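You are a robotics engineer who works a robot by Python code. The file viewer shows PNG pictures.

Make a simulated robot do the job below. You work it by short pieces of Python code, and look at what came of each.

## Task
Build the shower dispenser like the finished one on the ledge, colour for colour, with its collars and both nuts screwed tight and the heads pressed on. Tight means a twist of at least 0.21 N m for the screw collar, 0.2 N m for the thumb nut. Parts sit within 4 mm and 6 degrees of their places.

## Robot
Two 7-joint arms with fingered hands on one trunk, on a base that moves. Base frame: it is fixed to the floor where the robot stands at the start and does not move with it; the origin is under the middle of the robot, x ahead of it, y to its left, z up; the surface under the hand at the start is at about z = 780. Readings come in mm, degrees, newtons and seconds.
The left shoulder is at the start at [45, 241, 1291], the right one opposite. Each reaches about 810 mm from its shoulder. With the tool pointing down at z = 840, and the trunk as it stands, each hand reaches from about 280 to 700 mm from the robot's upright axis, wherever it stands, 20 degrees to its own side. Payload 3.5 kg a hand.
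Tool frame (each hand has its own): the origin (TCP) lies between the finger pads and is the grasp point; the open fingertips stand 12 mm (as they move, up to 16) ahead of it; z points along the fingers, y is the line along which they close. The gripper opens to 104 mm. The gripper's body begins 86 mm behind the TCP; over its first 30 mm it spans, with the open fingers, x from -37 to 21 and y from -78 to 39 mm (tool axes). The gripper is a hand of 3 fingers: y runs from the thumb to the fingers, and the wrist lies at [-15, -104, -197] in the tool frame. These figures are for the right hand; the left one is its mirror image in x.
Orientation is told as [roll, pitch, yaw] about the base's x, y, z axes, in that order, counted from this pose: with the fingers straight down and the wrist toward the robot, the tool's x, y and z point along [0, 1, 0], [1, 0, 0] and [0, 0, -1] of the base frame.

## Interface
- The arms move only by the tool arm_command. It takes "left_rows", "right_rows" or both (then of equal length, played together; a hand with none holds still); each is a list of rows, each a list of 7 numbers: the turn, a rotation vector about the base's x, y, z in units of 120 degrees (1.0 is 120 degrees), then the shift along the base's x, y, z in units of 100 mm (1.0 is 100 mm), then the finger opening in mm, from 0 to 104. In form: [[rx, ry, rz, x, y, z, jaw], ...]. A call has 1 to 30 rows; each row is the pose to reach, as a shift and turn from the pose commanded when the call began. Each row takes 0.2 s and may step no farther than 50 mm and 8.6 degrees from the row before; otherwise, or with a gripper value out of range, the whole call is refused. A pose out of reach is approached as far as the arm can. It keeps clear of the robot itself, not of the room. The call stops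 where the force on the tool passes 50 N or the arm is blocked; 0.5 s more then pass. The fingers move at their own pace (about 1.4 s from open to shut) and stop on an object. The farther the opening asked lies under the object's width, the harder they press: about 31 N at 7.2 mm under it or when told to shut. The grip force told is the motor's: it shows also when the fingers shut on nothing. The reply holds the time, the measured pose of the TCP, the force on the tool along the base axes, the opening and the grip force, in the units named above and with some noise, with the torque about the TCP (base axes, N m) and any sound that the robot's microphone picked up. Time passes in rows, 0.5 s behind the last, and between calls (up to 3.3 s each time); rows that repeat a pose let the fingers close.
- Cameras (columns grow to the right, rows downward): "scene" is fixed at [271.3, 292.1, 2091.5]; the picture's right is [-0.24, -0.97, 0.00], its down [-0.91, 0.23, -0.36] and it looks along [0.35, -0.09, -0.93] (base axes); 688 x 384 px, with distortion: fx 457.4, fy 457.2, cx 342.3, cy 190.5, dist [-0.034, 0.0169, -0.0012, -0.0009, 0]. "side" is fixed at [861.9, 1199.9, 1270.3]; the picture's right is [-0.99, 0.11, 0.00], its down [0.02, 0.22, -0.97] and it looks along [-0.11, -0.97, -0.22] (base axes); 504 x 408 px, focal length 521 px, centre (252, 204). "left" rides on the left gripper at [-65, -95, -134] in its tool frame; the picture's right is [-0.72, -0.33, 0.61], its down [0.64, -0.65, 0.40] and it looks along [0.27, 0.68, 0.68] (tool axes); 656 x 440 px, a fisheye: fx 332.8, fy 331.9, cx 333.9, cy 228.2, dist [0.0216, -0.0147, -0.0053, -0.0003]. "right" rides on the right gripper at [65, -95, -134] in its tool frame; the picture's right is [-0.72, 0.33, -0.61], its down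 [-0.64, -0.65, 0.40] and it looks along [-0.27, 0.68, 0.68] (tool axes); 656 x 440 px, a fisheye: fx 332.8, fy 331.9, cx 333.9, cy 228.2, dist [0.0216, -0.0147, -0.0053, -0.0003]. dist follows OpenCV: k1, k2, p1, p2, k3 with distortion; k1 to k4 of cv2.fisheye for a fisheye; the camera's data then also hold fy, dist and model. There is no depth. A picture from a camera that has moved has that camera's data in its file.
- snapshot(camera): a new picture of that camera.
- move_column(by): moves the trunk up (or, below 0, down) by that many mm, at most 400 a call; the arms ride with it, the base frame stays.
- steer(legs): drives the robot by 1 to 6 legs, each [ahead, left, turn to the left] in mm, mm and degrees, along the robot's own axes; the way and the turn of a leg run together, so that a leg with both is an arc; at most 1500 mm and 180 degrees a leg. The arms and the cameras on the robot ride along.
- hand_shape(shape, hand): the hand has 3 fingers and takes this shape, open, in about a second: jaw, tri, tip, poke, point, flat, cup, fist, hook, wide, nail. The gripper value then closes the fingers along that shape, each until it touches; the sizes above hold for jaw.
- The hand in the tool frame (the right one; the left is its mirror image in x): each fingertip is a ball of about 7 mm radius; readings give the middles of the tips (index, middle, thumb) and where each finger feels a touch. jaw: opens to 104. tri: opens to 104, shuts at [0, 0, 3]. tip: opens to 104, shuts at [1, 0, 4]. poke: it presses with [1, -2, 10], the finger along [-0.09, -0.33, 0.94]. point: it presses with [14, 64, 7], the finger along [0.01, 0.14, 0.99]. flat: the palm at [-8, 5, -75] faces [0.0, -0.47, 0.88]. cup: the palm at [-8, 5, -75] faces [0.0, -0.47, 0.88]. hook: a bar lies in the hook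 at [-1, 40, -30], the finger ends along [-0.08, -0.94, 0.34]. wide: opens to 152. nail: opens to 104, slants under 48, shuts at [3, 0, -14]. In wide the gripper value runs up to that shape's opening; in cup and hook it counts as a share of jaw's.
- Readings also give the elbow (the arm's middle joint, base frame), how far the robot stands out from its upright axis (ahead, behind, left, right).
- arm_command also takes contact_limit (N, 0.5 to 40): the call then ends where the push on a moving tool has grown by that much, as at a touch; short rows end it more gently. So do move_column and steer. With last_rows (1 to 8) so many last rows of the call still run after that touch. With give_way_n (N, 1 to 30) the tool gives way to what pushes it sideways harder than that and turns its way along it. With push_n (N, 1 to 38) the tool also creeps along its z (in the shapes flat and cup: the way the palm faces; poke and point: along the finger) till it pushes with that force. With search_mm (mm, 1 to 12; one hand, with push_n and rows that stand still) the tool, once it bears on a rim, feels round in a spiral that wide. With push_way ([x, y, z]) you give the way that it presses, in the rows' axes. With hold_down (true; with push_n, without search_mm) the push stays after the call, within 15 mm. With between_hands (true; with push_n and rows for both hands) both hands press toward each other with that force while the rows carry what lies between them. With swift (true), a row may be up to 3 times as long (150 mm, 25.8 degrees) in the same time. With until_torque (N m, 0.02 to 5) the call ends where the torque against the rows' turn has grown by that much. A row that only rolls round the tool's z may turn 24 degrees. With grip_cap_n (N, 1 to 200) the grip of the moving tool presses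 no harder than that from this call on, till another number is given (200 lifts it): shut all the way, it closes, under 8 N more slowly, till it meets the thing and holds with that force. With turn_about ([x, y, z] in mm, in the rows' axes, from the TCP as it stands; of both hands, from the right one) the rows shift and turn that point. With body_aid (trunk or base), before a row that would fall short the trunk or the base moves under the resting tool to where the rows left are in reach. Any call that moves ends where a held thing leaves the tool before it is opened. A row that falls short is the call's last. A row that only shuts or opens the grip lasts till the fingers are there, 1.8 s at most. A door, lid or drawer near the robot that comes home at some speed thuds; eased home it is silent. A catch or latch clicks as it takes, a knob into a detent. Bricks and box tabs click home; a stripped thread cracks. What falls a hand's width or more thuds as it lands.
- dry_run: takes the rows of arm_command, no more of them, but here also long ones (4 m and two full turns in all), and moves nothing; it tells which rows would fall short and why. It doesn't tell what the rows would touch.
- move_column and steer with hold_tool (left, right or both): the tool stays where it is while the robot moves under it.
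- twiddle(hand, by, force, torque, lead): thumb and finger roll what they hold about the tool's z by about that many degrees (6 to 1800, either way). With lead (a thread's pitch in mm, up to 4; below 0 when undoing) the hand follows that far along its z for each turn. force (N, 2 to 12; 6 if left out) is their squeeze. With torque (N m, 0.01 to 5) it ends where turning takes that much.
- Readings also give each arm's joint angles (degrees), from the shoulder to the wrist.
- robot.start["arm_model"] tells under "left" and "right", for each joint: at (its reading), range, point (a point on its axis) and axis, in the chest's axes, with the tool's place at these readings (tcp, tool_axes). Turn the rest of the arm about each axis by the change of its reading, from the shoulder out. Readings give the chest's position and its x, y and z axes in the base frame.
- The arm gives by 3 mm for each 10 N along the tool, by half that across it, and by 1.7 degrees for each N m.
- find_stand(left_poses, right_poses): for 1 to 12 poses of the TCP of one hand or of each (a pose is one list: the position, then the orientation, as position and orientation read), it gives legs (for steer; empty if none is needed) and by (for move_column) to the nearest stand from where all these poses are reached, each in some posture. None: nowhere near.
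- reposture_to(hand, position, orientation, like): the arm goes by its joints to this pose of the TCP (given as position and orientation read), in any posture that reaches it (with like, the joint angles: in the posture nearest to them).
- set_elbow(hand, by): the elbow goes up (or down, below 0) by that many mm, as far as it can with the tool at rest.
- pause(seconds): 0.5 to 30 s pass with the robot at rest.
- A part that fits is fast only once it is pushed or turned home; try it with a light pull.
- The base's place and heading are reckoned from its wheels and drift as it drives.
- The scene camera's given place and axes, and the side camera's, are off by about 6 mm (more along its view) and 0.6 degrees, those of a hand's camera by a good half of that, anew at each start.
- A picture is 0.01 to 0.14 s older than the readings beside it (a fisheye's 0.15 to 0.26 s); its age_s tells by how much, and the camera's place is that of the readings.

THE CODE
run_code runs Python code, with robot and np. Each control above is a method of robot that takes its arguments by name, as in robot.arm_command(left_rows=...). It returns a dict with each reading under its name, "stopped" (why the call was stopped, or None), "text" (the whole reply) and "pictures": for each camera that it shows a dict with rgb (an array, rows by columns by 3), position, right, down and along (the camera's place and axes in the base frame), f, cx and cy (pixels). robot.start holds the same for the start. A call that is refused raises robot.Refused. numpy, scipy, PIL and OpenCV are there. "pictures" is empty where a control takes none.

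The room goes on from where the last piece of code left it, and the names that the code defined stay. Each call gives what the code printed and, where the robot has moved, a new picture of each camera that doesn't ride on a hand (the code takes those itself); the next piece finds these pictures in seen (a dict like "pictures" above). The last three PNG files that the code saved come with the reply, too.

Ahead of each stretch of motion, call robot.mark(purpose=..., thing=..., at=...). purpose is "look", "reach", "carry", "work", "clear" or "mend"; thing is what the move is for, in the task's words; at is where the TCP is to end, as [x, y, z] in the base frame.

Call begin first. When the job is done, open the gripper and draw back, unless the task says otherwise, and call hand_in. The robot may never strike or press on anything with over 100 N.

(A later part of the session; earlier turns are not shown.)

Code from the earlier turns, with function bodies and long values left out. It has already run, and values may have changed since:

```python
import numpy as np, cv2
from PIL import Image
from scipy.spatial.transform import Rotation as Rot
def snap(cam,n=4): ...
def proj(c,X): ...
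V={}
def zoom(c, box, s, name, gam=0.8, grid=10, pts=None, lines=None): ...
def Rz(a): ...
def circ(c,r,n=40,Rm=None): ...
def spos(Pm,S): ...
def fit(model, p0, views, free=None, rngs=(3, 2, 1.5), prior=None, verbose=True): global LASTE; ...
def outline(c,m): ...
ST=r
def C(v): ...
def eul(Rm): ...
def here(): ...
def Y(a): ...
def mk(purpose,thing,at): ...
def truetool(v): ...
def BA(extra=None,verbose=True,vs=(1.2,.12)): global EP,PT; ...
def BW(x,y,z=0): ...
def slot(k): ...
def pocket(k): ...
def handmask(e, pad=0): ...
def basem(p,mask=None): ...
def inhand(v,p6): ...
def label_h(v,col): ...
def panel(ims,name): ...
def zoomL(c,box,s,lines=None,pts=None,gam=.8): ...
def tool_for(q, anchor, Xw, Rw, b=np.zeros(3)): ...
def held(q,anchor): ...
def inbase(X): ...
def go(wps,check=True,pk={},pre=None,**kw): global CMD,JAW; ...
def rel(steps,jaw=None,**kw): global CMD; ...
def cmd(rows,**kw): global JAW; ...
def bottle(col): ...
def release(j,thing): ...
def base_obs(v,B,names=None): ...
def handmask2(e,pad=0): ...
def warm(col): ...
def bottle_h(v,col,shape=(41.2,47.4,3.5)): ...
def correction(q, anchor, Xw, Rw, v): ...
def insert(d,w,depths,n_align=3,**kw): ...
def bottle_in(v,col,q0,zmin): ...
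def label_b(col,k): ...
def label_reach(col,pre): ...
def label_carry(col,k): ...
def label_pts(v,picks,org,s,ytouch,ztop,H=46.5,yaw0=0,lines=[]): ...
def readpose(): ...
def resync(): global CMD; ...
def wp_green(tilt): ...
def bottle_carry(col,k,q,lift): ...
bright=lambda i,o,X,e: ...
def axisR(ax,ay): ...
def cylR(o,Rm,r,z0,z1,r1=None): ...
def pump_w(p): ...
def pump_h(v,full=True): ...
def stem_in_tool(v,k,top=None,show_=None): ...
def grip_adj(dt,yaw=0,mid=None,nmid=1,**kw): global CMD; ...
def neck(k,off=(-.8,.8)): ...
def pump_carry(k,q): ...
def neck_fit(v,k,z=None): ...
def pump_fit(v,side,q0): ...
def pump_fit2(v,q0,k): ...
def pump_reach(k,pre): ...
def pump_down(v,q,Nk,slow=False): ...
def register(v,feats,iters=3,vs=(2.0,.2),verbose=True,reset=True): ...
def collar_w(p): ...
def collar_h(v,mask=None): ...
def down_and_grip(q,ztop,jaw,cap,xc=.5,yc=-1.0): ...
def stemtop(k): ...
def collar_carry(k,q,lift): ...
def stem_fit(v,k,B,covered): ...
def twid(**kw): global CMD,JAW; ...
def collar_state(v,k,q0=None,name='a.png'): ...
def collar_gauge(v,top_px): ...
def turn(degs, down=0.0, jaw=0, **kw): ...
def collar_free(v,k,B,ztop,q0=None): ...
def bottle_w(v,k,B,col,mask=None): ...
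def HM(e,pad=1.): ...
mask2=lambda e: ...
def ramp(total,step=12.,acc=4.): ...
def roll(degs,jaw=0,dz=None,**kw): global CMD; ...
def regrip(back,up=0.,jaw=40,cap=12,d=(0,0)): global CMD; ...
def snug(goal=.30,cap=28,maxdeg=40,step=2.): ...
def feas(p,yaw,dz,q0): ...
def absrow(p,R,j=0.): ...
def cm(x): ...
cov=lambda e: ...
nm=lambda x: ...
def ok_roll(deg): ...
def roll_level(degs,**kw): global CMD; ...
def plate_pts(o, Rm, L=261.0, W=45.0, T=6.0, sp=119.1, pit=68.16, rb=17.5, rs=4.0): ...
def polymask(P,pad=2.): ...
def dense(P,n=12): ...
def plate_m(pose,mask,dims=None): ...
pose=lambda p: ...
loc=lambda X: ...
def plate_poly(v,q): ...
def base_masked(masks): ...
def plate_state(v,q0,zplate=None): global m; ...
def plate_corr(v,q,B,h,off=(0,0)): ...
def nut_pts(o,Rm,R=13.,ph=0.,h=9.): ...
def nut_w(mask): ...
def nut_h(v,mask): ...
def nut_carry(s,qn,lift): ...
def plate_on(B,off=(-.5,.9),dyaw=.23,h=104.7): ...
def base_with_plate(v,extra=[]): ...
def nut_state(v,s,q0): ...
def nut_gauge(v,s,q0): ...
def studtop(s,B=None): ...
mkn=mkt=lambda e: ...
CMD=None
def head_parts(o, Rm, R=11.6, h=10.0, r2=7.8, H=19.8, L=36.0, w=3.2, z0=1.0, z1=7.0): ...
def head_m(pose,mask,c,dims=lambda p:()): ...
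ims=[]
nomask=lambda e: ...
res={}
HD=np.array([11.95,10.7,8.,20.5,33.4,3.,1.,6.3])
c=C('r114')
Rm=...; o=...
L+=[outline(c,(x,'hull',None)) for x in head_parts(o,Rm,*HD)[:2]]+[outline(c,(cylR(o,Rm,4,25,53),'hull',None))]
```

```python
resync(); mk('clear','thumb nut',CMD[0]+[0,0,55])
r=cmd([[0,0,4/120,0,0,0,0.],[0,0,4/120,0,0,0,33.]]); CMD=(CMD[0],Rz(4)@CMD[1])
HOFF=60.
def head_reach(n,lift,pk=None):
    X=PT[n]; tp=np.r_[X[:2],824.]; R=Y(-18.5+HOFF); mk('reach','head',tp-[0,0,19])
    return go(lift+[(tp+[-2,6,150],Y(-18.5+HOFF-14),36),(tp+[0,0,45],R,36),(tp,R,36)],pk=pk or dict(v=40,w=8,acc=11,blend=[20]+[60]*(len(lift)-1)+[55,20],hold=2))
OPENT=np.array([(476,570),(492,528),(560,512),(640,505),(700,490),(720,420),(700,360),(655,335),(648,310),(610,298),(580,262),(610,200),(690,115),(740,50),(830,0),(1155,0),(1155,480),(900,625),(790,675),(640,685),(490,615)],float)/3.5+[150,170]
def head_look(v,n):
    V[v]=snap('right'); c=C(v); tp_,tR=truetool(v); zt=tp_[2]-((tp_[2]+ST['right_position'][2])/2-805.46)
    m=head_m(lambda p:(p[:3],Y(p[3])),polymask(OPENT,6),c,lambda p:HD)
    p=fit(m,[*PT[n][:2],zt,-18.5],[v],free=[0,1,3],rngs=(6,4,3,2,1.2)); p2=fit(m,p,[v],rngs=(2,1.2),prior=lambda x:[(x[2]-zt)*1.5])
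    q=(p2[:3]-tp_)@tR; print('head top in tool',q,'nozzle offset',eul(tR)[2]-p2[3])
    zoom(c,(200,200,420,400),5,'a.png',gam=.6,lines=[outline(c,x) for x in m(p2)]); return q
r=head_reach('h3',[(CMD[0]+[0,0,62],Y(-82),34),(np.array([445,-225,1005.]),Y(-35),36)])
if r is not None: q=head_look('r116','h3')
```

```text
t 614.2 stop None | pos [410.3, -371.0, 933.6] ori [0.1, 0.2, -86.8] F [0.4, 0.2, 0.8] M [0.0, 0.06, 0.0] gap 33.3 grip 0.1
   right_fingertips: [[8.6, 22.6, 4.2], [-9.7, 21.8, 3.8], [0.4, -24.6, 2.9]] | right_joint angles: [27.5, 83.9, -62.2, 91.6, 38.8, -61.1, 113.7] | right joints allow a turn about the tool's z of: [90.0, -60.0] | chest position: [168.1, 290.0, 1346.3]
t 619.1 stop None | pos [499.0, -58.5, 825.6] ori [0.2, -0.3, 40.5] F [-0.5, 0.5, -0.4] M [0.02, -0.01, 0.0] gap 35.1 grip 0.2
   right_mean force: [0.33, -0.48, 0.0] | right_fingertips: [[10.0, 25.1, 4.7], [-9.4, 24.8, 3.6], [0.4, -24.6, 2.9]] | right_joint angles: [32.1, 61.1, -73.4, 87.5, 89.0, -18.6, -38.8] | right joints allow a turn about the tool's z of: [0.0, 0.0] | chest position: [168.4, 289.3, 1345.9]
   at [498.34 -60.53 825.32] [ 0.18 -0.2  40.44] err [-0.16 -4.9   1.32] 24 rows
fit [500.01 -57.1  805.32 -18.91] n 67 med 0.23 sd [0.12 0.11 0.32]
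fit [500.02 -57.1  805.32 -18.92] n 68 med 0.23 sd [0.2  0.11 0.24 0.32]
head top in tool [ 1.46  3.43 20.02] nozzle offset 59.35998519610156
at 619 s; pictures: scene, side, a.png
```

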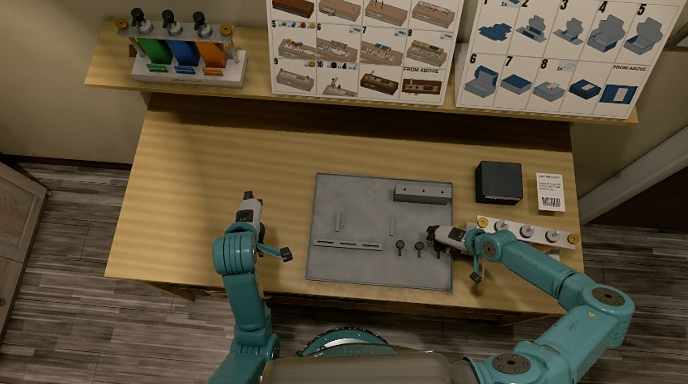

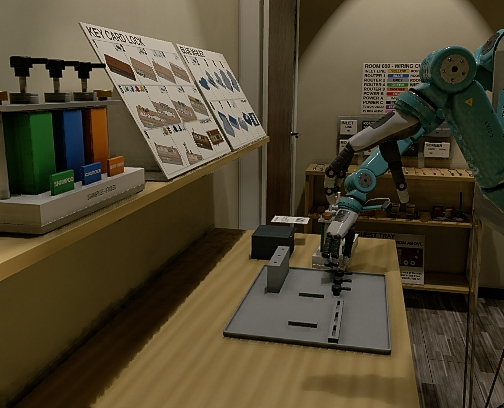

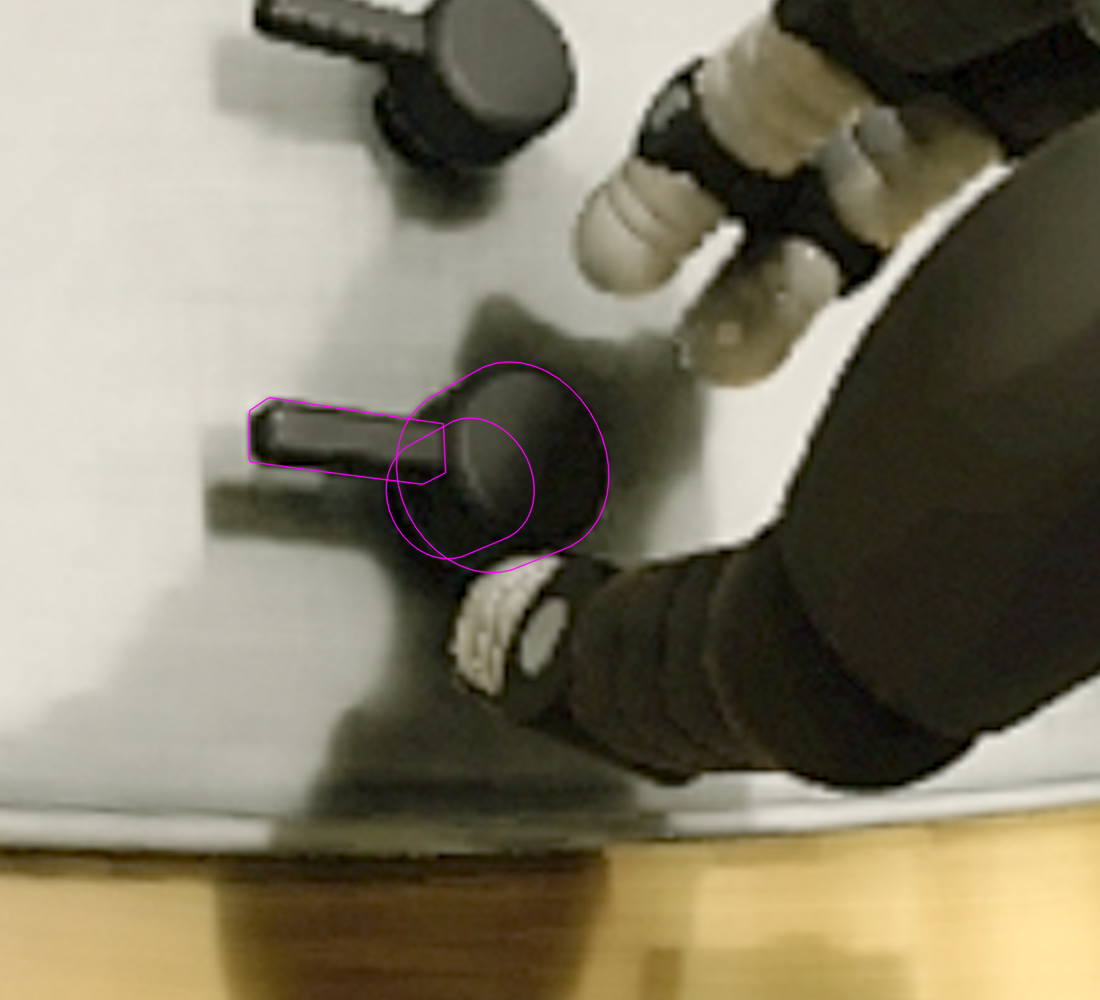

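```python
r=down_and_grip(q,-.8,33,14,xc=.2,yc=1.2)
HG=np.array([(500,545),(535,535),(560,520),(640,512),(690,540),(760,545),(880,545),(920,450),(960,380),(1190,100),(1190,980),(900,900),(660,850),(520,760),(470,690),(480,600)],float)/7+[230,220]
def head_in(v,q0,free=(0,1,3,4,5)):
    c=C(v); m=head_m(lambda p:inhand(v,p),polymask(HG,2),c,lambda p:HD)
    q=fit(m,q0,[v],free=list(free),rngs=(4,3,2,1.2),prior=lambda p:np.r_[p[3:5]*.35,(p[2]-q0[2])*1.5]); return q,m
V['r117']=snap('right',6); v='r117'
qh,m=head_in(v,np.array([.2,1.2,-.8,0,0,59.4]))
zoom(C(v),(240,230,380,350),8,'a.png',gam=.5,lines=[outline(C(v),x) for x in m(qh)])
```

```text
t 620.5 stop None | pos [499.8, -57.4, 804.9] ori [0.2, -0.3, 40.5] F [0.1, 0.5, -0.6] M [-0.02, 0.03, 0.02] gap 33.7 grip 0.0
   right_fingertips: [[8.3, 22.6, 4.0], [-9.0, 23.9, 3.7], [0.0, -23.8, 3.1]] | right_joint angles: [30.5, 57.8, -72.5, 82.8, 92.8, -17.9, -44.5] | right joints allow a turn about the tool's z of: [0.0, -150.0] | chest position: [168.5, 289.3, 1345.9]
   at [498.97 -56.25 804.54] [ 0.17 -0.26 40.44]
t 622.2 stop None | pos [499.5, -57.5, 804.9] ori [0.2, -0.3, 40.5] F [0.6, -0.6, -0.4] M [0.01, -0.02, -0.03] gap 19.0 grip 14.1
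   right_mean force: [-0.12, -0.13, -0.11] | right_fingertips: [[9.3, 14.7, 2.9], [-9.1, 12.9, 3.0], [-0.2, -16.4, 1.4]] | right_touch: [[7.2, 11.5, 3.2], [-6.2, 9.0, 2.9], [0.3, -10.9, 2.1]] | right_joint angles: [30.5, 57.9, -72.5, 82.8, 92.6, -17.9, -44.4] | right joints allow a turn about the tool's z of: [0.0, -150.0] | chest position: [168.4, 289.3, 1345.9]
fit [ 0.89  2.87 -0.8   0.36 -5.96 55.73] n 79 med 0.24 sd [0.09 0.15 0.71 1.39 0.3 ]
at 622 s; pictures: scene, side, a.png
```

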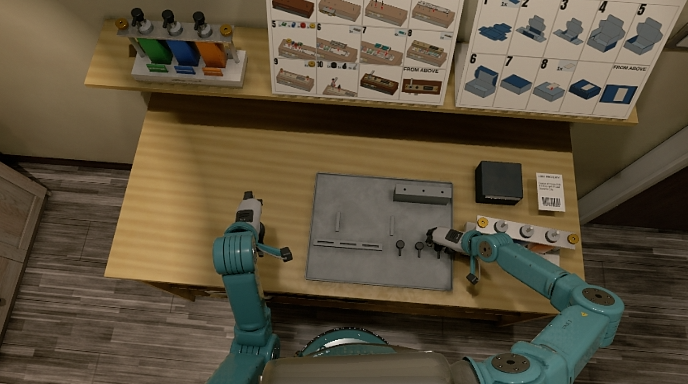

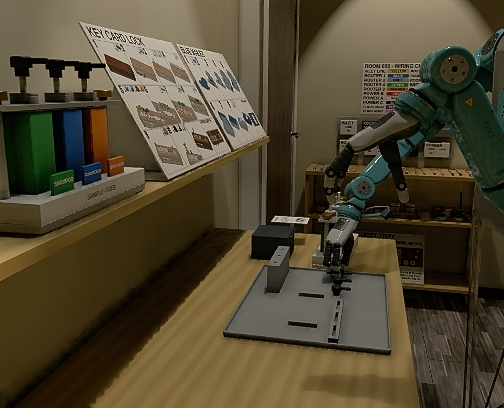

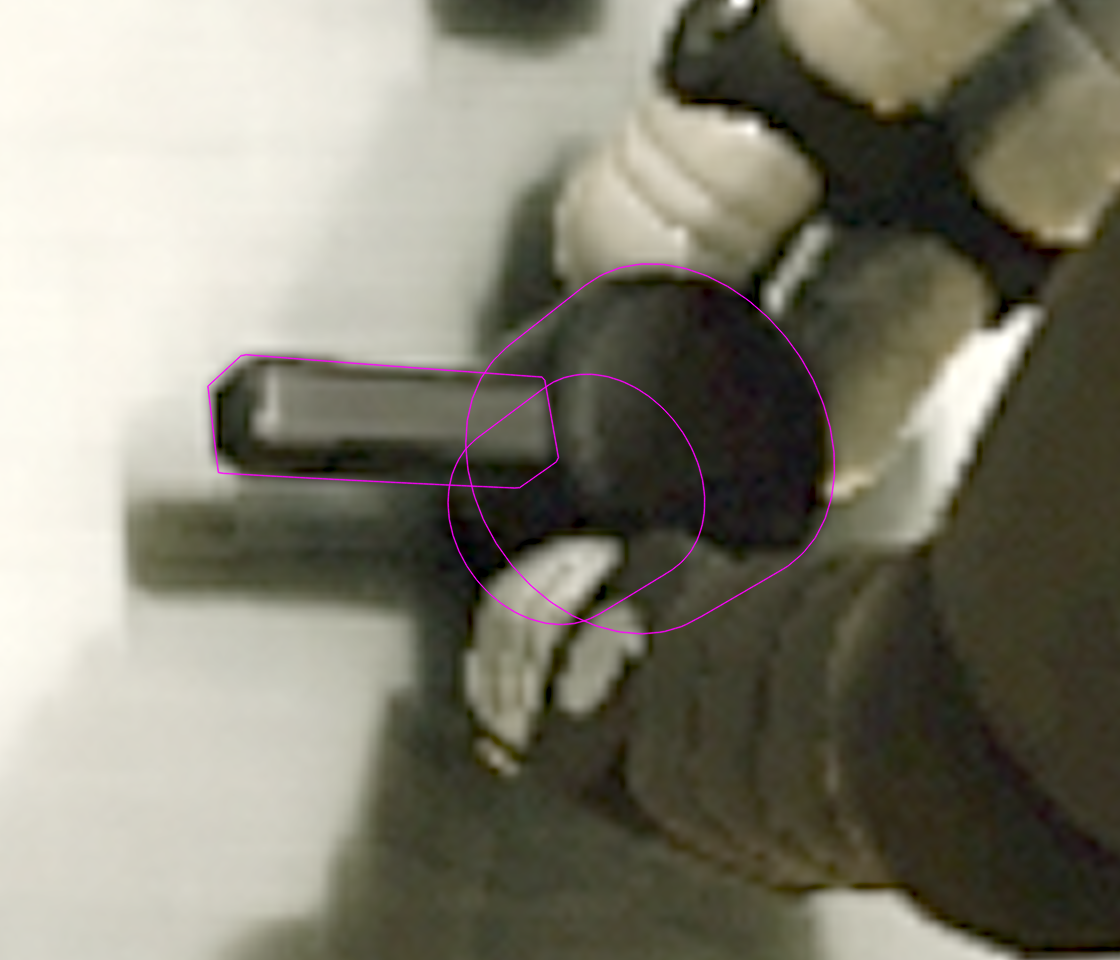

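```python
def head_carry(k,q,lift):
    tp,tR=tool_for(np.r_[q[:3],0,0,q[5]],[0,0,20.5],stemtop(k)+[0,0,5],Y(-25.0)); mk('carry','head',tp-[0,0,15])
    return go(lift+[(tp+[2,8,20],tR,0),(tp,tR,0)],pk=dict(v=38,w=6,acc=9,blend=[50]*len(lift)+[14],hold=3))
r=head_carry(2,np.array([.4,1.2,-1.5,0,0,57.]),[(np.r_[CMD[0][:2]+[0,6],1012.],Y(39),0)])
V['r118']=snap('right',6); v='r118'; c=C(v)
qh,m=head_in(v,np.array([.4,1.2,-1.5,0,0,57.]))
zoom(c,(240,230,380,350),8,'a.png',gam=.5,lines=[outline(C(v),x) for x in m(qh)])
zoom(c,(100,100,480,440),3,'b.png',gam=.6)
```

```text
t 626.3 stop None | pos [430.6, -329.4, 982.8] ori [0.0, -0.1, 31.2] F [-0.9, 0.3, -0.1] M [0.01, 0.02, -0.02] gap 18.5 grip 14.1
   right_mean force: [-0.49, 0.27, -0.25] | right_fingertips: [[9.3, 14.7, 2.9], [-10.4, 13.0, 3.1], [-0.2, -16.4, 1.4]] | right_touch: [[7.1, 10.5, 3.1], [-6.0, 9.4, 2.6], [0.5, -11.5, 1.9]] | right_joint angles: [36.8, 89.1, -69.2, 69.1, 148.8, -47.7, -90.1] | right joints allow a turn about the tool's z of: [30.0, -50.0] | chest position: [168.5, 289.3, 1345.9]
   at [ 429.21 -329.27  983.27] [ 0.01 -0.05 31.16] err [-1.49 -1.74 -0.33] 20 rows
fit [ 1.35  1.75 -1.5   1.89 -0.63 54.43] n 91 med 0.19 sd [0.08 0.13 0.58 0.86 0.23]
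at 626 s; pictures: scene, side, a.png, b.png
```

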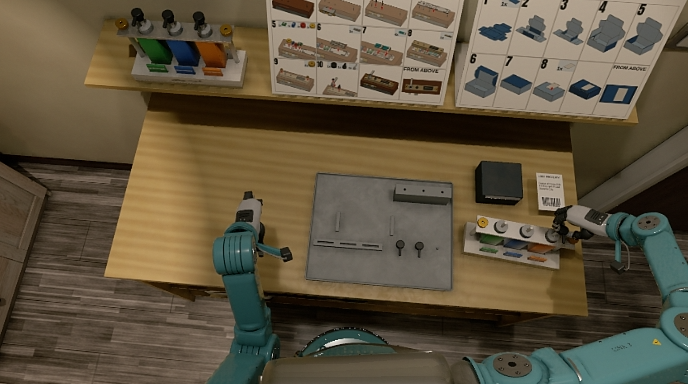

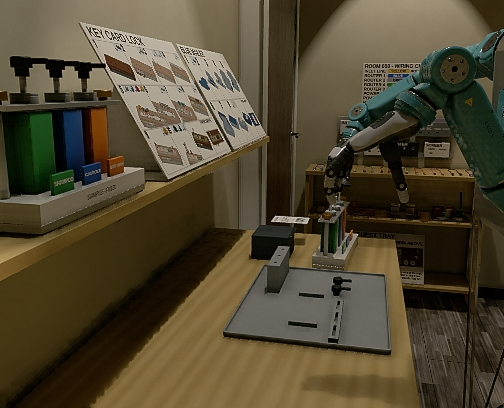

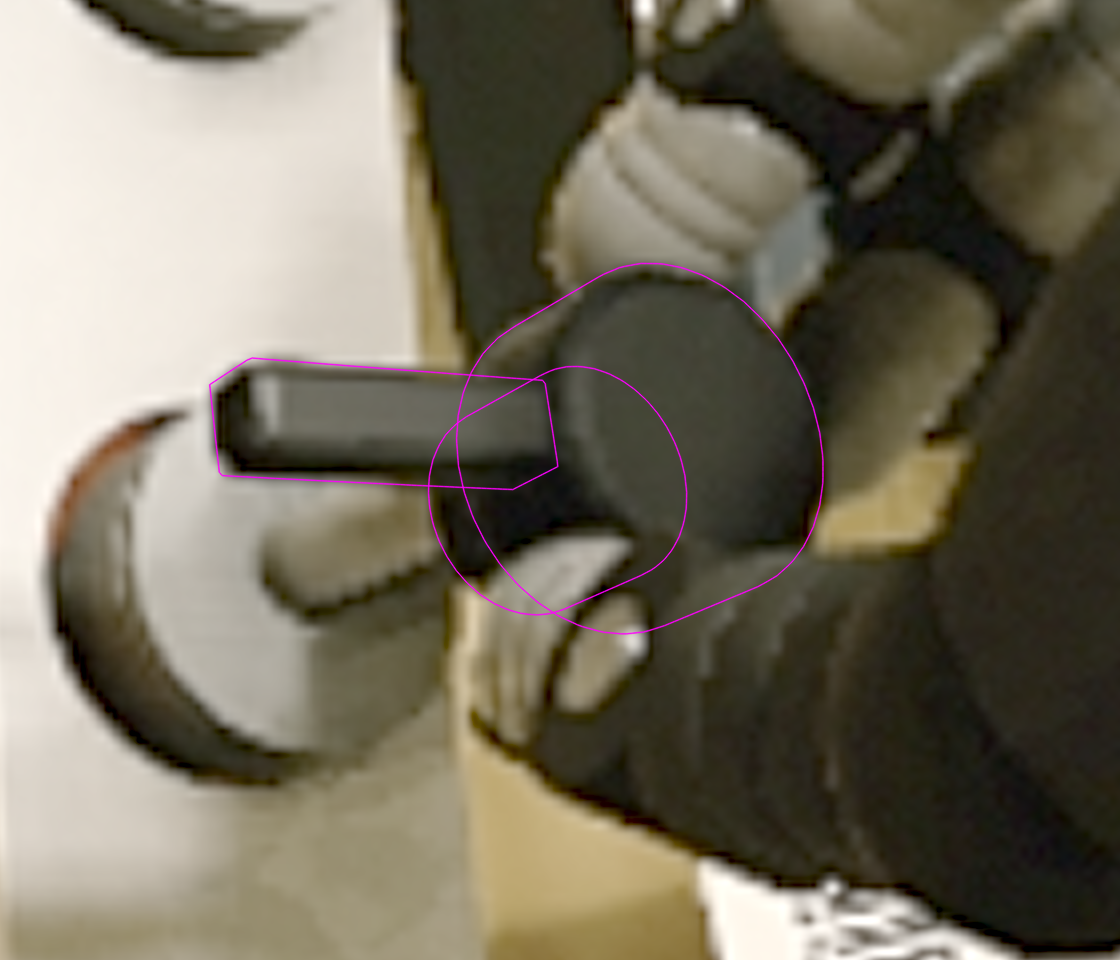

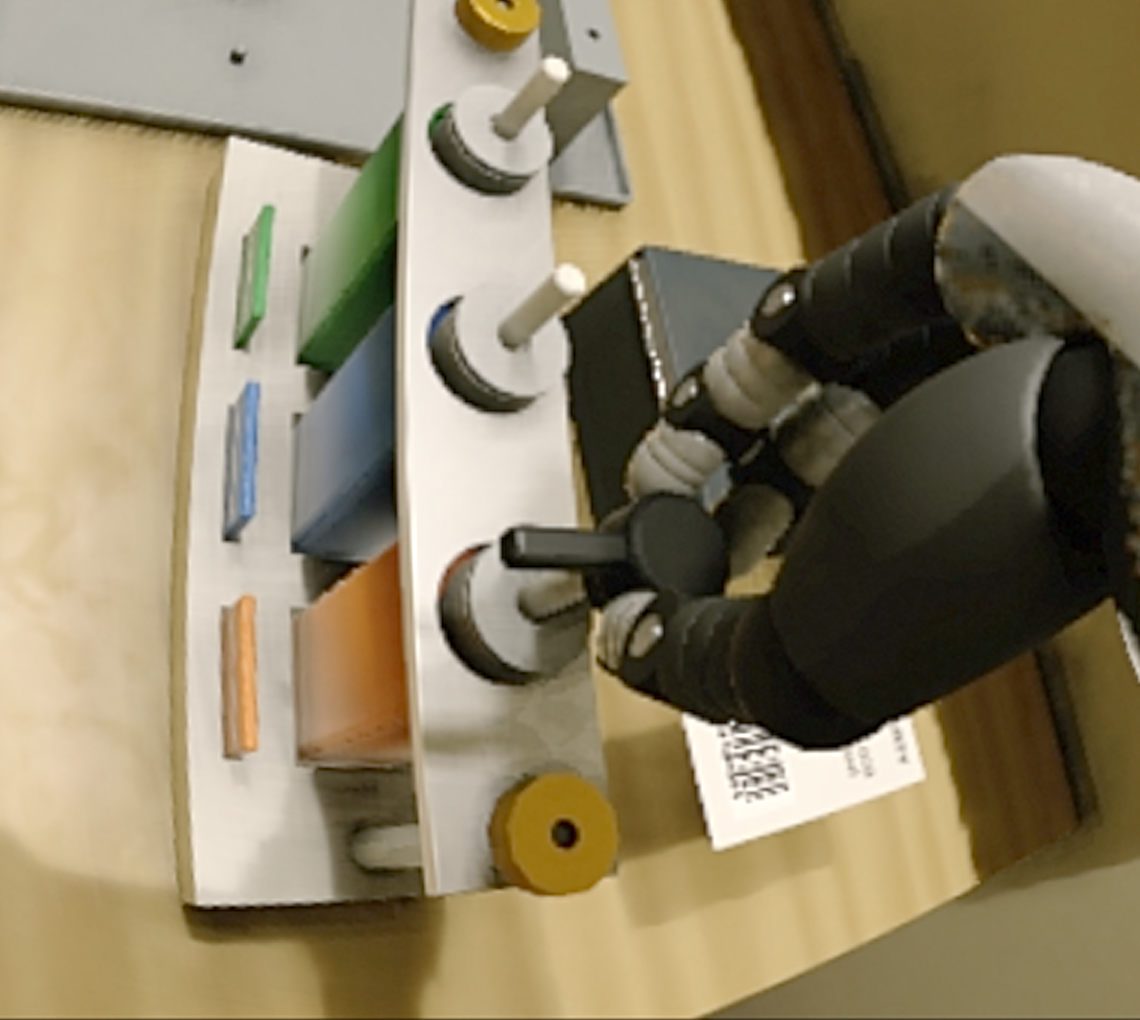

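```python
mkt=lambda e:HM(e,3)|handmask2(e,2)
def stem_top_fit(v,k,B,mask,top=True):
    c=C(v); cen=Rz(B[2])@np.array([0,(1-k)*68.16,0.])+[B[0],B[1],B[3]]
    def m(p):
        a=cen+Rz(B[2])@np.array([p[0],p[1],144.3]); b=cen+Rz(B[2])@np.array([p[0]+p[2],p[1]+p[3],116.])
        return [(np.vstack([circ(a,4)[:-1],circ(b,4)[:-1]]),'hull',lambda i,o_,X,e:~mask(e))]
    best=None
    for x0,y0 in ((0,0),(1.5,0),(-1.5,0),(0,1.5),(0,-1.5)):
        try: p=fit(m,[x0,y0,0,0],[v],rngs=(3,2,1.2),prior=lambda p:p[2:]*3,verbose=False)
        except Exception: continue
        sc=sum(np.exp(-(((proj(c,spos(m(p)[i][0],S_)[0])-e)*n).sum(1)/.4)**2).sum() for c_,i,(S_,e,n) in LASTE)
        if best is None or sc>best[0]: best=(sc,p)
    print(v,'stem',k,best[1],'score %.0f'%best[0]); return best[1],m(best[1])
def headmask(v,q,pad=2):
    c=C(v); P=[cv2.convexHull(proj(c,x).astype(np.float32))[:,0] for x in head_parts(*inhand(v,q),*HD)]
    ms=[polymask(p,pad) for p in P]; return lambda e:np.any([mm(e) for mm in ms],0)|mkt(e)
B,bm=base_with_plate('r118',[headmask('r118',qh)]); L=[]
for k in range(3): p,M=stem_top_fit('r118',k,B,headmask('r118',qh)); L+=M
B2,_=base_with_plate('r112'); L2=[]
for k in (1,2): p,M=stem_top_fit('r112',k,B2,lambda e:handmask(e,2)); L2+=M
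panel([zoom(C('r118'),(230,110,330,330),5,None,gam=.8,lines=[outline(C('r118'),x) for x in L]),zoom(C('r112'),(90,170,280,300),5,None,gam=.8,lines=[outline(C('r112'),x) for x in L2])],'a.png')
```

```text
fit [ 458.87 -262.88  -24.77  815.38   68.16   44.19   50.19  -42.04    6.07   47.09  -10.92   90.34  270.59  119.12] n 464 med 0.13 sd [0.05 0.05 0.02 0.15]
r118 stem 0 [ 0.75 -0.59 -0.03 -0.  ] score 30
r118 stem 1 [-0.07  0.79 -0.13 -0.32] score 30
r118 stem 2 [-0.08  1.17  0.   -0.01] score 15
fit [ 459.76 -264.16  -24.95  814.72   68.16   44.19   50.19  -42.04    6.07   47.09  -10.92   90.34  270.59  119.12] n 431 med 0.19 sd [0.04 0.05 0.03 0.19]
r112 stem 1 [-0.14  0.46 -0.12 -0.23] score 39
r112 stem 2 [ 0.48  0.91 -0.1   0.19] score 38
at 626 s; pictures: a.png
```

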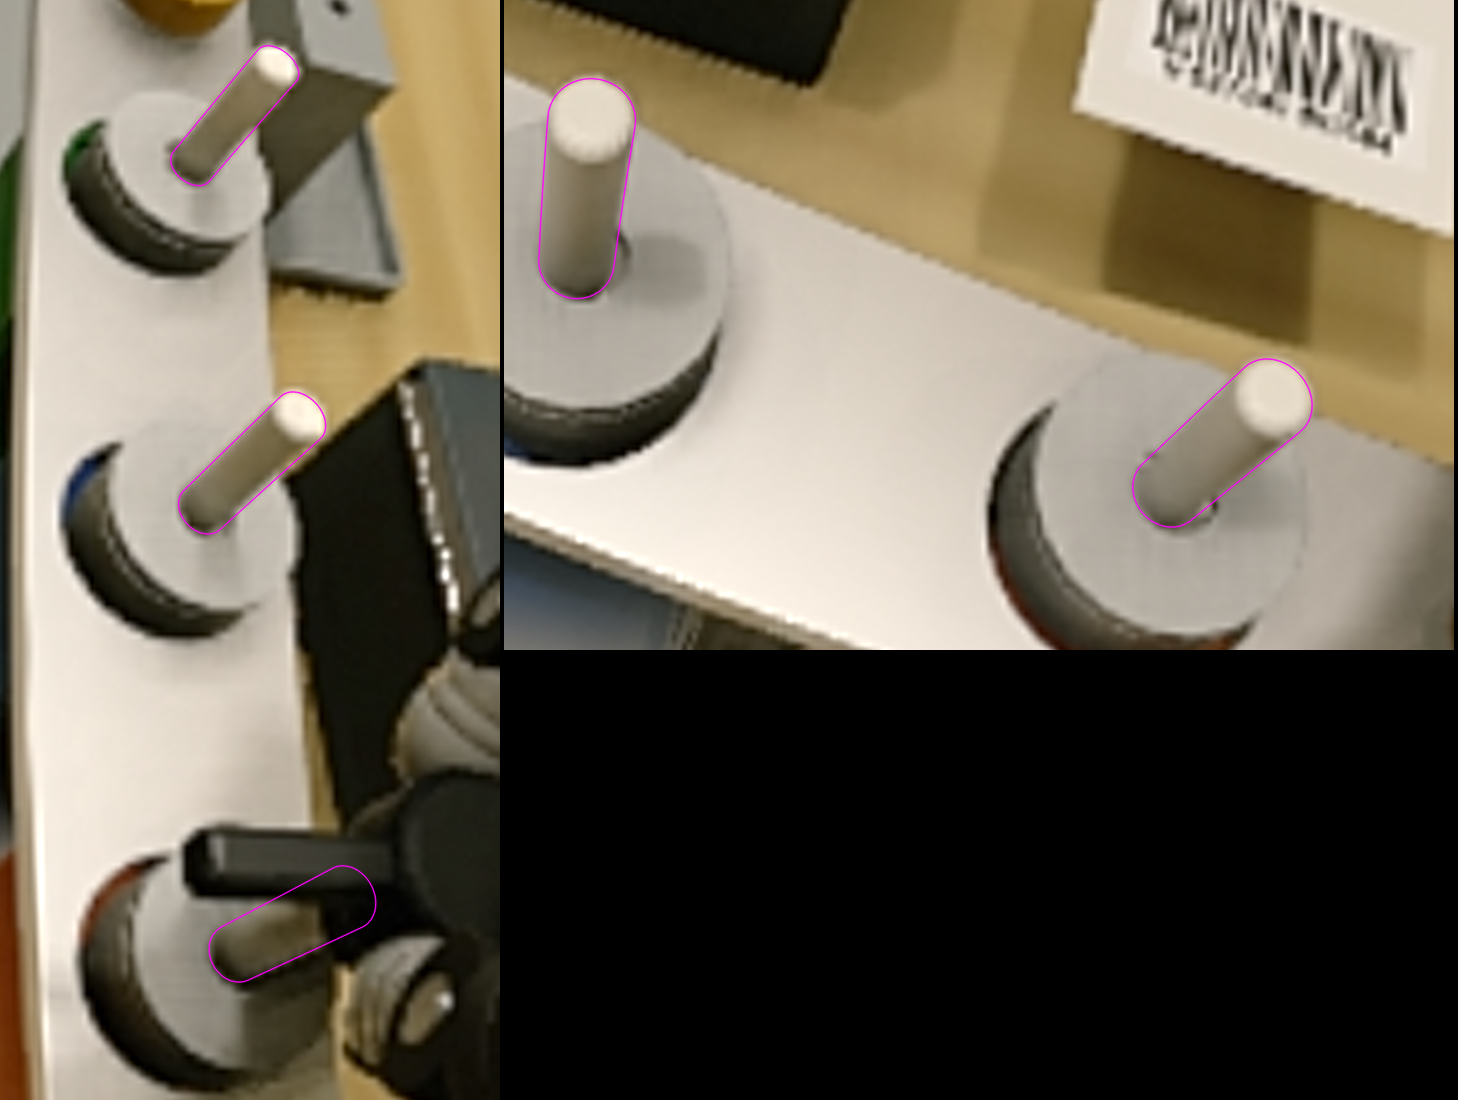

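```python
SOFF={0:(.75,-.6),1:(-.1,.6),2:(.25,1.05)}
def head_parts(o,Rm,R=11.95,h=10.7,r2=8.,H=20.5,L=33.4,w=3.,z0=1.,z1=6.3,f=1.2):
    ring=lambda r,z:circ(o+Rm[:,2]*z,r,Rm=Rm)[:-1]
    a=np.vstack([ring(R-f,0),ring(R-.3*f,.3*f),ring(R,f),ring(R,h-f),ring(R-.3*f,h-.3*f),ring(R-f,h)])
    b=np.vstack([ring(r2,h),ring(r2,H-.7),ring(r2-.7,H)]); g=.7
    noz=np.array([[sx*(w-g*i),-(y-g*j*(y>R)),z+g*k*sz] for sx in (-1,1) for y in (R-1,L) for z,sz in ((z0,1),(z1,-1)) for i,j,k in ((0,1,1),(1,0,1),(1,1,0))])@Rm.T+o
    return a,b,noz
out=[]
for v_,n in (('r100','h1'),('r89','h3'),('r89','h2'),('r90','h3'),('r116','h2')):
    c_=C(v_); m=head_m(lambda p:(p[:3],Y(p[3])),nomask,c_,lambda p:p[4:12])
    p=fit(m,np.r_[PT[n],-18.5,HD],[v_],free=[0,1,3],rngs=(5,4,3,2),verbose=False)
    p=fit(m,p,[v_],free=[0,1,3,4,5,6,7,8,9,10,11],rngs=(2,1.2),prior=lambda p:(p[4:12]-HD)*.6); out.append(p)
HD=np.median(np.array(out)[:,4:12],0); print(HD)
v='r118'; c=C(v)
for z in (-1.5,-3):
    qh,m=head_in(v,np.array([1,1.2,z,0,0,55.]),free=range(6))
zoom(c,(240,230,380,350),8,'a.png',gam=.5,lines=[outline(C(v),x) for x in m(qh)])
```

```text
fit [534.57  46.31 805.47 -18.52  12.06  12.8    8.02  23.18  33.77   3.06   1.02   7.69] n 105 med 0.08 sd [0.12 0.13 0.66 0.07 0.43 0.27 0.37 0.54 0.11 0.48 0.64]
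fit [498.9  -57.86 805.45 -18.68  12.05  12.85   8.    20.5   33.58   3.37   1.38   6.39] n 138 med 0.1 sd [0.07 0.05 0.22 0.04 0.52 0.67 0.67 0.19 0.09 0.73 0.6 ]
fit [516.68  -5.3  805.47 -18.14  12.    12.98   8.    20.5   34.15   3.25   0.53   6.63] n 150 med 0.09 sd [0.07 0.03 0.24 0.04 0.5  0.67 0.67 0.19 0.08 0.74 0.72]
fit [497.68 -57.51 805.45 -18.82  12.1   12.96   8.    20.5   33.55   3.34   1.01   6.39] n 149 med 0.11 sd [0.05 0.05 0.19 0.04 0.35 0.67 0.67 0.29 0.09 0.61 0.64]
fit [518.41  -4.27 805.47 -18.07  12.07  12.     8.22  22.75  34.12   3.13   0.75   7.24] n 115 med 0.15 sd [0.14 0.08 0.71 0.08 0.59 0.49 0.7  0.28 0.18 0.44 0.62]
[12.06 12.85  8.   20.5  33.77  3.25  1.01  6.63]
fit [ 2.8  -1.46 -6.38  3.6   0.11 54.51] n 93 med 0.27 sd [0.28 0.57 0.75 0.7  0.79 0.26]
fit [ 1.49  1.19 -3.03  0.24 -0.38 54.67] n 90 med 0.17 sd [0.12 0.23 0.25 0.59 0.79 0.21]
at 626 s; pictures: a.png
```

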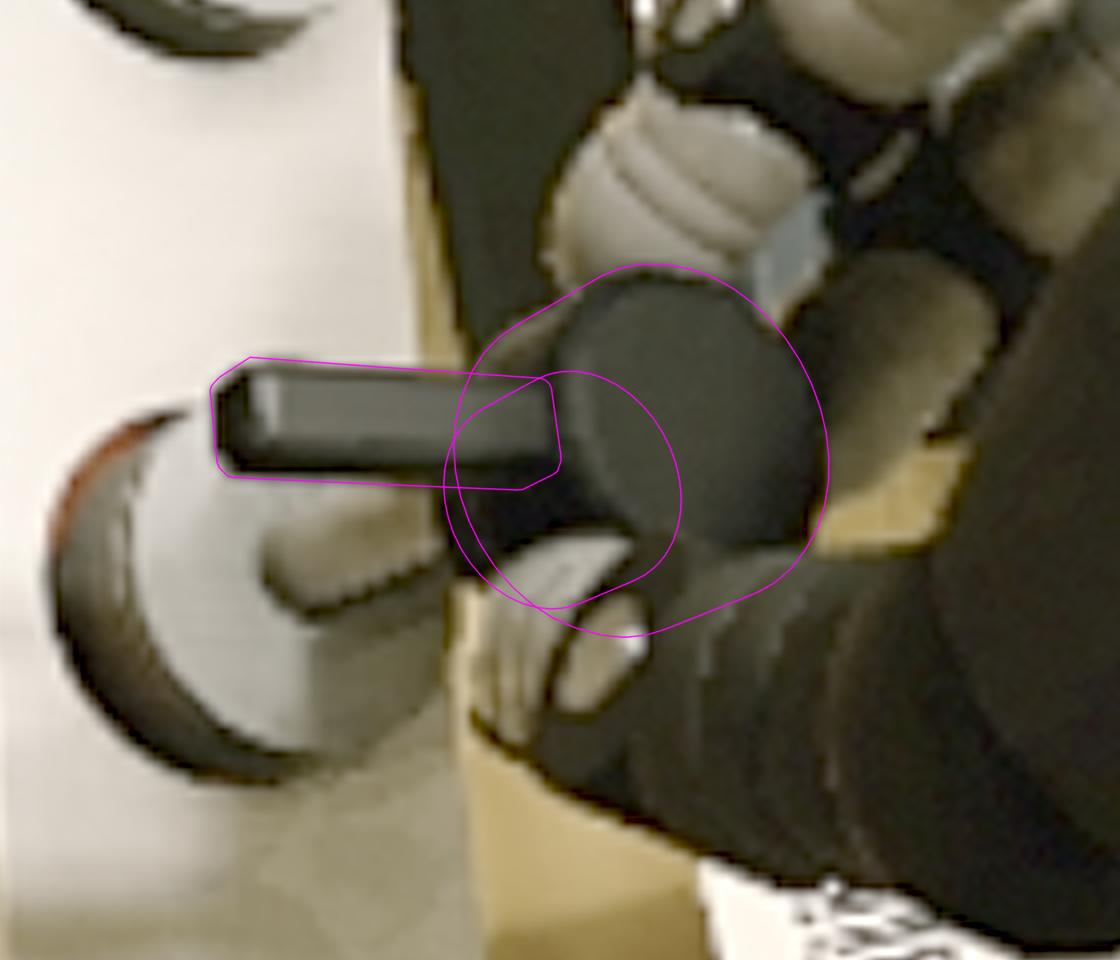

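```python
HD[1]=12.3; HD[3]=22.
qh,m=head_in(v,np.array([1.4,1.2,-3,0,0,54.7]))
def stem_w(k,B): return Rz(B[2])@np.array([SOFF[k][0],(1-k)*68.16+SOFF[k][1],144.3])+[B[0],B[1],0]+[0,0,B[3]]
def head_state(v,k,q0,free=(0,1,3,4,5)):
    q,m=head_in(v,q0,free); B,bm=base_with_plate(v,[headmask(v,q)]); o,Rm=inhand(v,q); S=stem_w(k,B)
    print('socket mouth - stem tip',o+Rm[:,2]*22-S,'head ori vs base',eul(Rm)-[0,0,B[2]],'top over base %.1f'%(o[2]-B[3]))
    zoom(C(v),(240,230,380,350),7,'a.png',gam=.5,lines=[outline(C(v),x) for x in m(q)+[(cylR(S,np.eye(3),4,0,-28.3),'hull',None)]])
    return q,B,S
def head_corr(v,q,B,S,gap,ftilt=.6):
    q=q.copy(); Rq=Rot.from_rotvec(np.radians(q[3:6])); z=Rq.as_matrix()[:,2]
    d,w=correction(q,[0,0,22],S+[0,0,gap],Y(B[2]),v); return d,w
qh,B,S=head_state(v,2,qh)
d,w=head_corr(v,qh,B,S,1.8); print(d,w)
r=rel([np.r_[d[:2]*a,d[2]*b,w*a] for a,b in ((.5,.2),(.9,.6),(1,1),(1,1),(1,1))],contact_limit=2.5)
V['r119']=snap('right',6); v='r119'
qh,B,S=head_state(v,2,qh)
```

```text
fit [ 1.57  1.12 -3.    0.97 -0.37 54.55] n 97 med 0.23 sd [0.08 0.12 0.51 0.82 0.22]
fit [ 1.57  1.12 -3.    0.97 -0.37 54.55] n 97 med 0.22 sd [0.08 0.12 0.51 0.82 0.22]
fit [ 458.87 -262.88  -24.77  815.38   68.16   44.19   50.19  -42.04    6.07   47.09  -10.92   90.34  270.59  119.12] n 464 med 0.13 sd [0.05 0.05 0.02 0.15]
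socket mouth - stem tip [-1.96 -3.57  4.59] head ori vs base [-0.69  0.65  1.38] top over base 170.9
[ 1.62  3.45 -2.8 ] [ 0.37 -0.88 -1.38]
t 627.5 stop None | pos [432.1, -327.8, 981.2] ori [-0.1, -0.8, 29.7] F [-0.2, 0.4, 0.1] M [-0.04, -0.02, -0.03] gap 18.5 grip 14.0
   right_mean force: [-0.28, 0.3, -0.12] | right_fingertips: [[9.3, 14.7, 2.9], [-10.4, 13.0, 3.1], [-0.2, -16.4, 1.4]] | right_touch: [[7.6, 11.0, 3.5], [-6.7, 8.4, 3.3], [-0.1, -11.4, 1.5]] | right_joint angles: [36.1, 89.7, -69.7, 70.6, 150.9, -45.3, -90.3] | right joints allow a turn about the tool's z of: [30.0, -60.0] | chest position: [168.5, 289.3, 1345.9]
   at [ 431.78 -327.33  982.54] [-0.04 -0.89 29.76]
fit [ 1.6   1.14 -3.    1.23 -0.64 54.47] n 93 med 0.2 sd [0.09 0.14 0.57 0.93 0.24]
fit [ 460.67 -264.14  -24.69  817.08   68.16   44.19   50.19  -42.04    6.07   47.09  -10.92   90.34  270.59  119.12] n 485 med 0.13 sd [0.05 0.04 0.02 0.14]
socket mouth - stem tip [-1.08 -0.27  2.17] head ori vs base [-0.39  0.22 -0.03] top over base 168.5
at 628 s; pictures: scene, side, a.png
```

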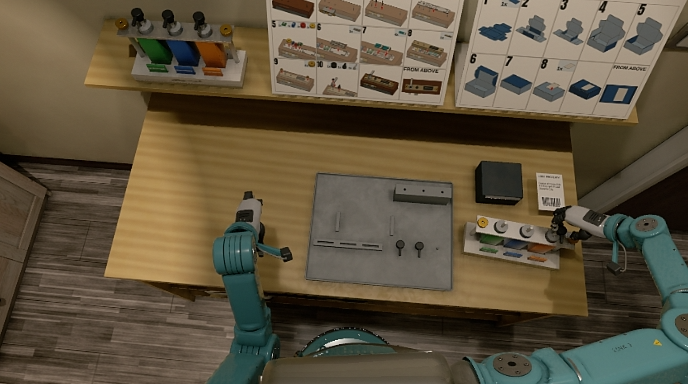

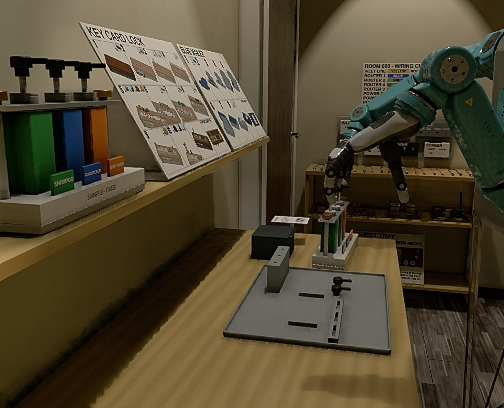

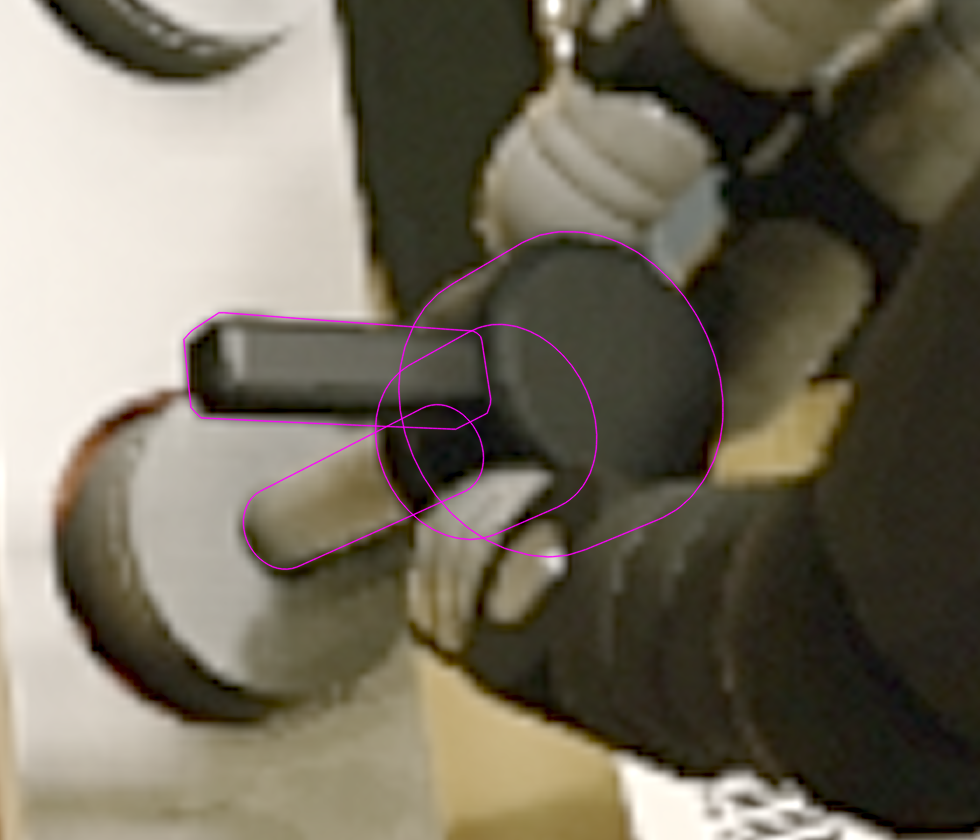

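```python
r=insert(np.array([.6,.15,-.6]),np.zeros(3),[1,2,3,4.5,6,7.5,9,10.5,12,13],n_align=1,contact_limit=3)
V['r120']=snap('right',6); v='r120'
qh,B,S=head_state(v,2,qh)
```

```text
t 629.4 stop stopped in row 7 (right hand): the force on the tool changed by as much as was asked; the commanded pose now lies on the row's line, as far along as the tool got | pos [433.5, -326.3, 976.5] ori [-0.1, -0.8, 29.7] F [-0.3, 0.8, 0.3] M [0.0, 0.03, -0.01] gap 18.1 grip 14.2
   right_fingertips: [[9.3, 14.4, 3.7], [-7.7, 13.2, 3.6], [-0.2, -16.4, 1.4]] | right_touch: [[6.5, 11.1, 2.2], [-4.3, 9.8, 2.4], [0.4, -11.6, 1.5]] | right_joint angles: [35.9, 89.0, -69.7, 70.0, 151.0, -45.1, -90.6] | right joints allow a turn about the tool's z of: [30.0, -60.0] | chest position: [168.4, 289.4, 1345.9]
   at [ 432.73 -327.    978.55] [-0.01 -0.79 29.6 ]
fit [ 1.87  1.2  -3.    2.7   0.04 53.48] n 93 med 0.2 sd [0.08 0.11 0.46 0.75 0.22]
fit [ 460.37 -264.34  -24.85  817.17   68.16   44.19   50.19  -42.04    6.07   47.09  -10.92   90.34  270.59  119.12] n 490 med 0.15 sd [0.05 0.04 0.02 0.14]
socket mouth - stem tip [-0.31  0.65 -1.89] head ori vs base [-0.5   1.86  0.97] top over base 164.4
at 629 s; pictures: scene, side, a.png
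```

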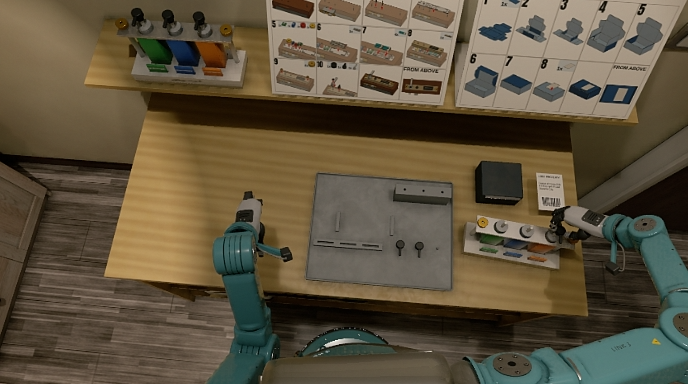

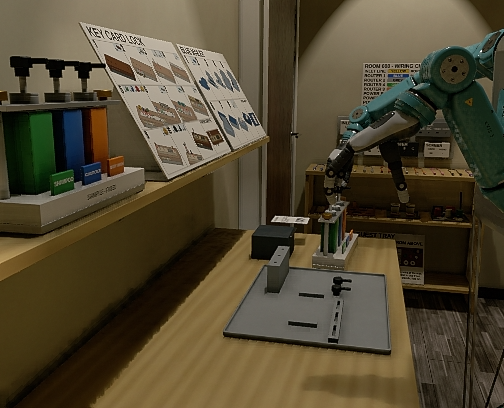

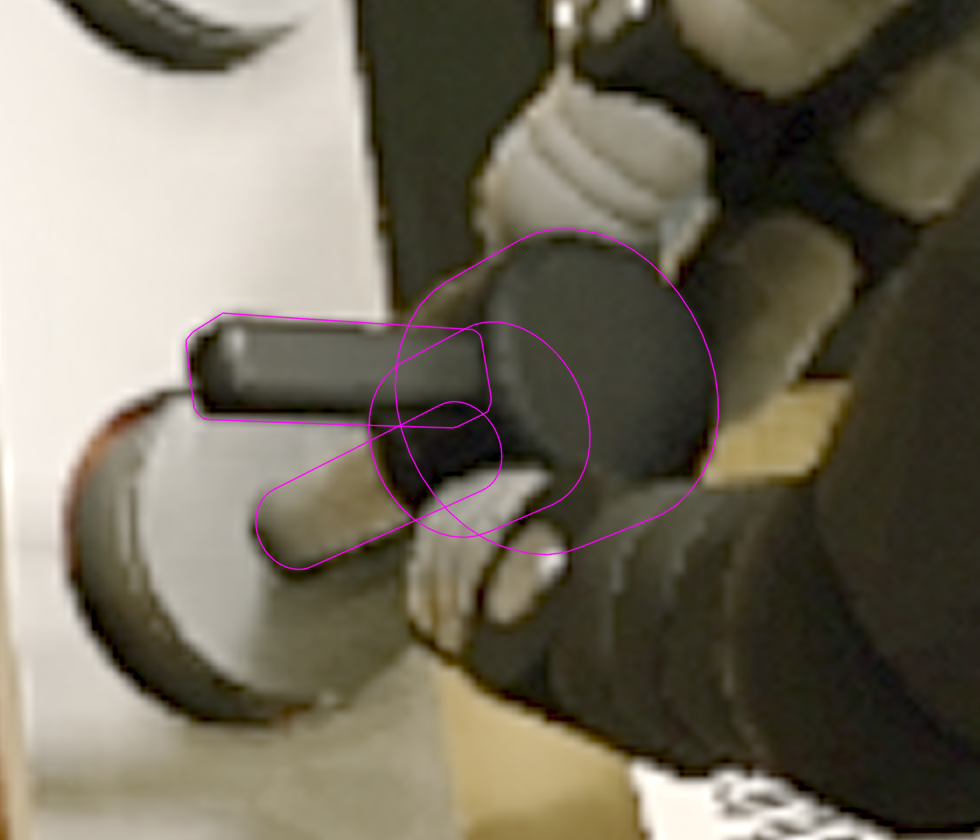

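```python
mk('work','head',np.array(ST['right_position'])-[0,0,9])
r=rel([[0,0,0],[0,0,0]]+[[0,-.2,-z] for z in np.arange(1,13)*1.1],contact_limit=14,grip_cap_n=28)
V['r121']=snap('right',6); v='r121'
qh,B,S=head_state(v,2,qh)
```

```text
t 632.5 stop None | pos [432.3, -325.9, 969.9] ori [-0.1, -1.1, 29.5] F [-0.8, 0.4, 8.7] M [0.04, 0.01, 0.01] gap 15.5 grip 27.5
   right_fingertips: [[8.1, 15.0, 4.1], [-8.9, 12.4, 3.0], [0.1, -14.9, 1.7]] | right_touch: [[6.8, 12.1, 3.5], [-7.1, 9.1, 2.6], [0.0, -10.6, 1.7]] | right_joint angles: [35.1, 87.8, -69.8, 68.5, 152.3, -45.0, -92.2] | right joints allow a turn about the tool's z of: [30.0, -50.0] | chest position: [168.0, 289.8, 1346.1] | heard: snap
   at [ 432.25 -326.91  968.81] [-0.03 -1.05 29.47]
fit [ 1.27  2.11 -3.    3.19  0.11 54.98] n 81 med 0.21 sd [0.09 0.13 0.53 0.84 0.27]
fit [ 459.72 -263.87  -24.81  812.89   68.16   44.19   50.19  -42.04    6.07   47.09  -10.92   90.34  270.59  119.12] n 491 med 0.14 sd [0.05 0.04 0.02 0.13]
socket mouth - stem tip [ 0.81  0.29 -7.33] head ori vs base [-0.48  2.14 -0.7 ] top over base 159.0
at 632 s; pictures: scene, side, a.png
```

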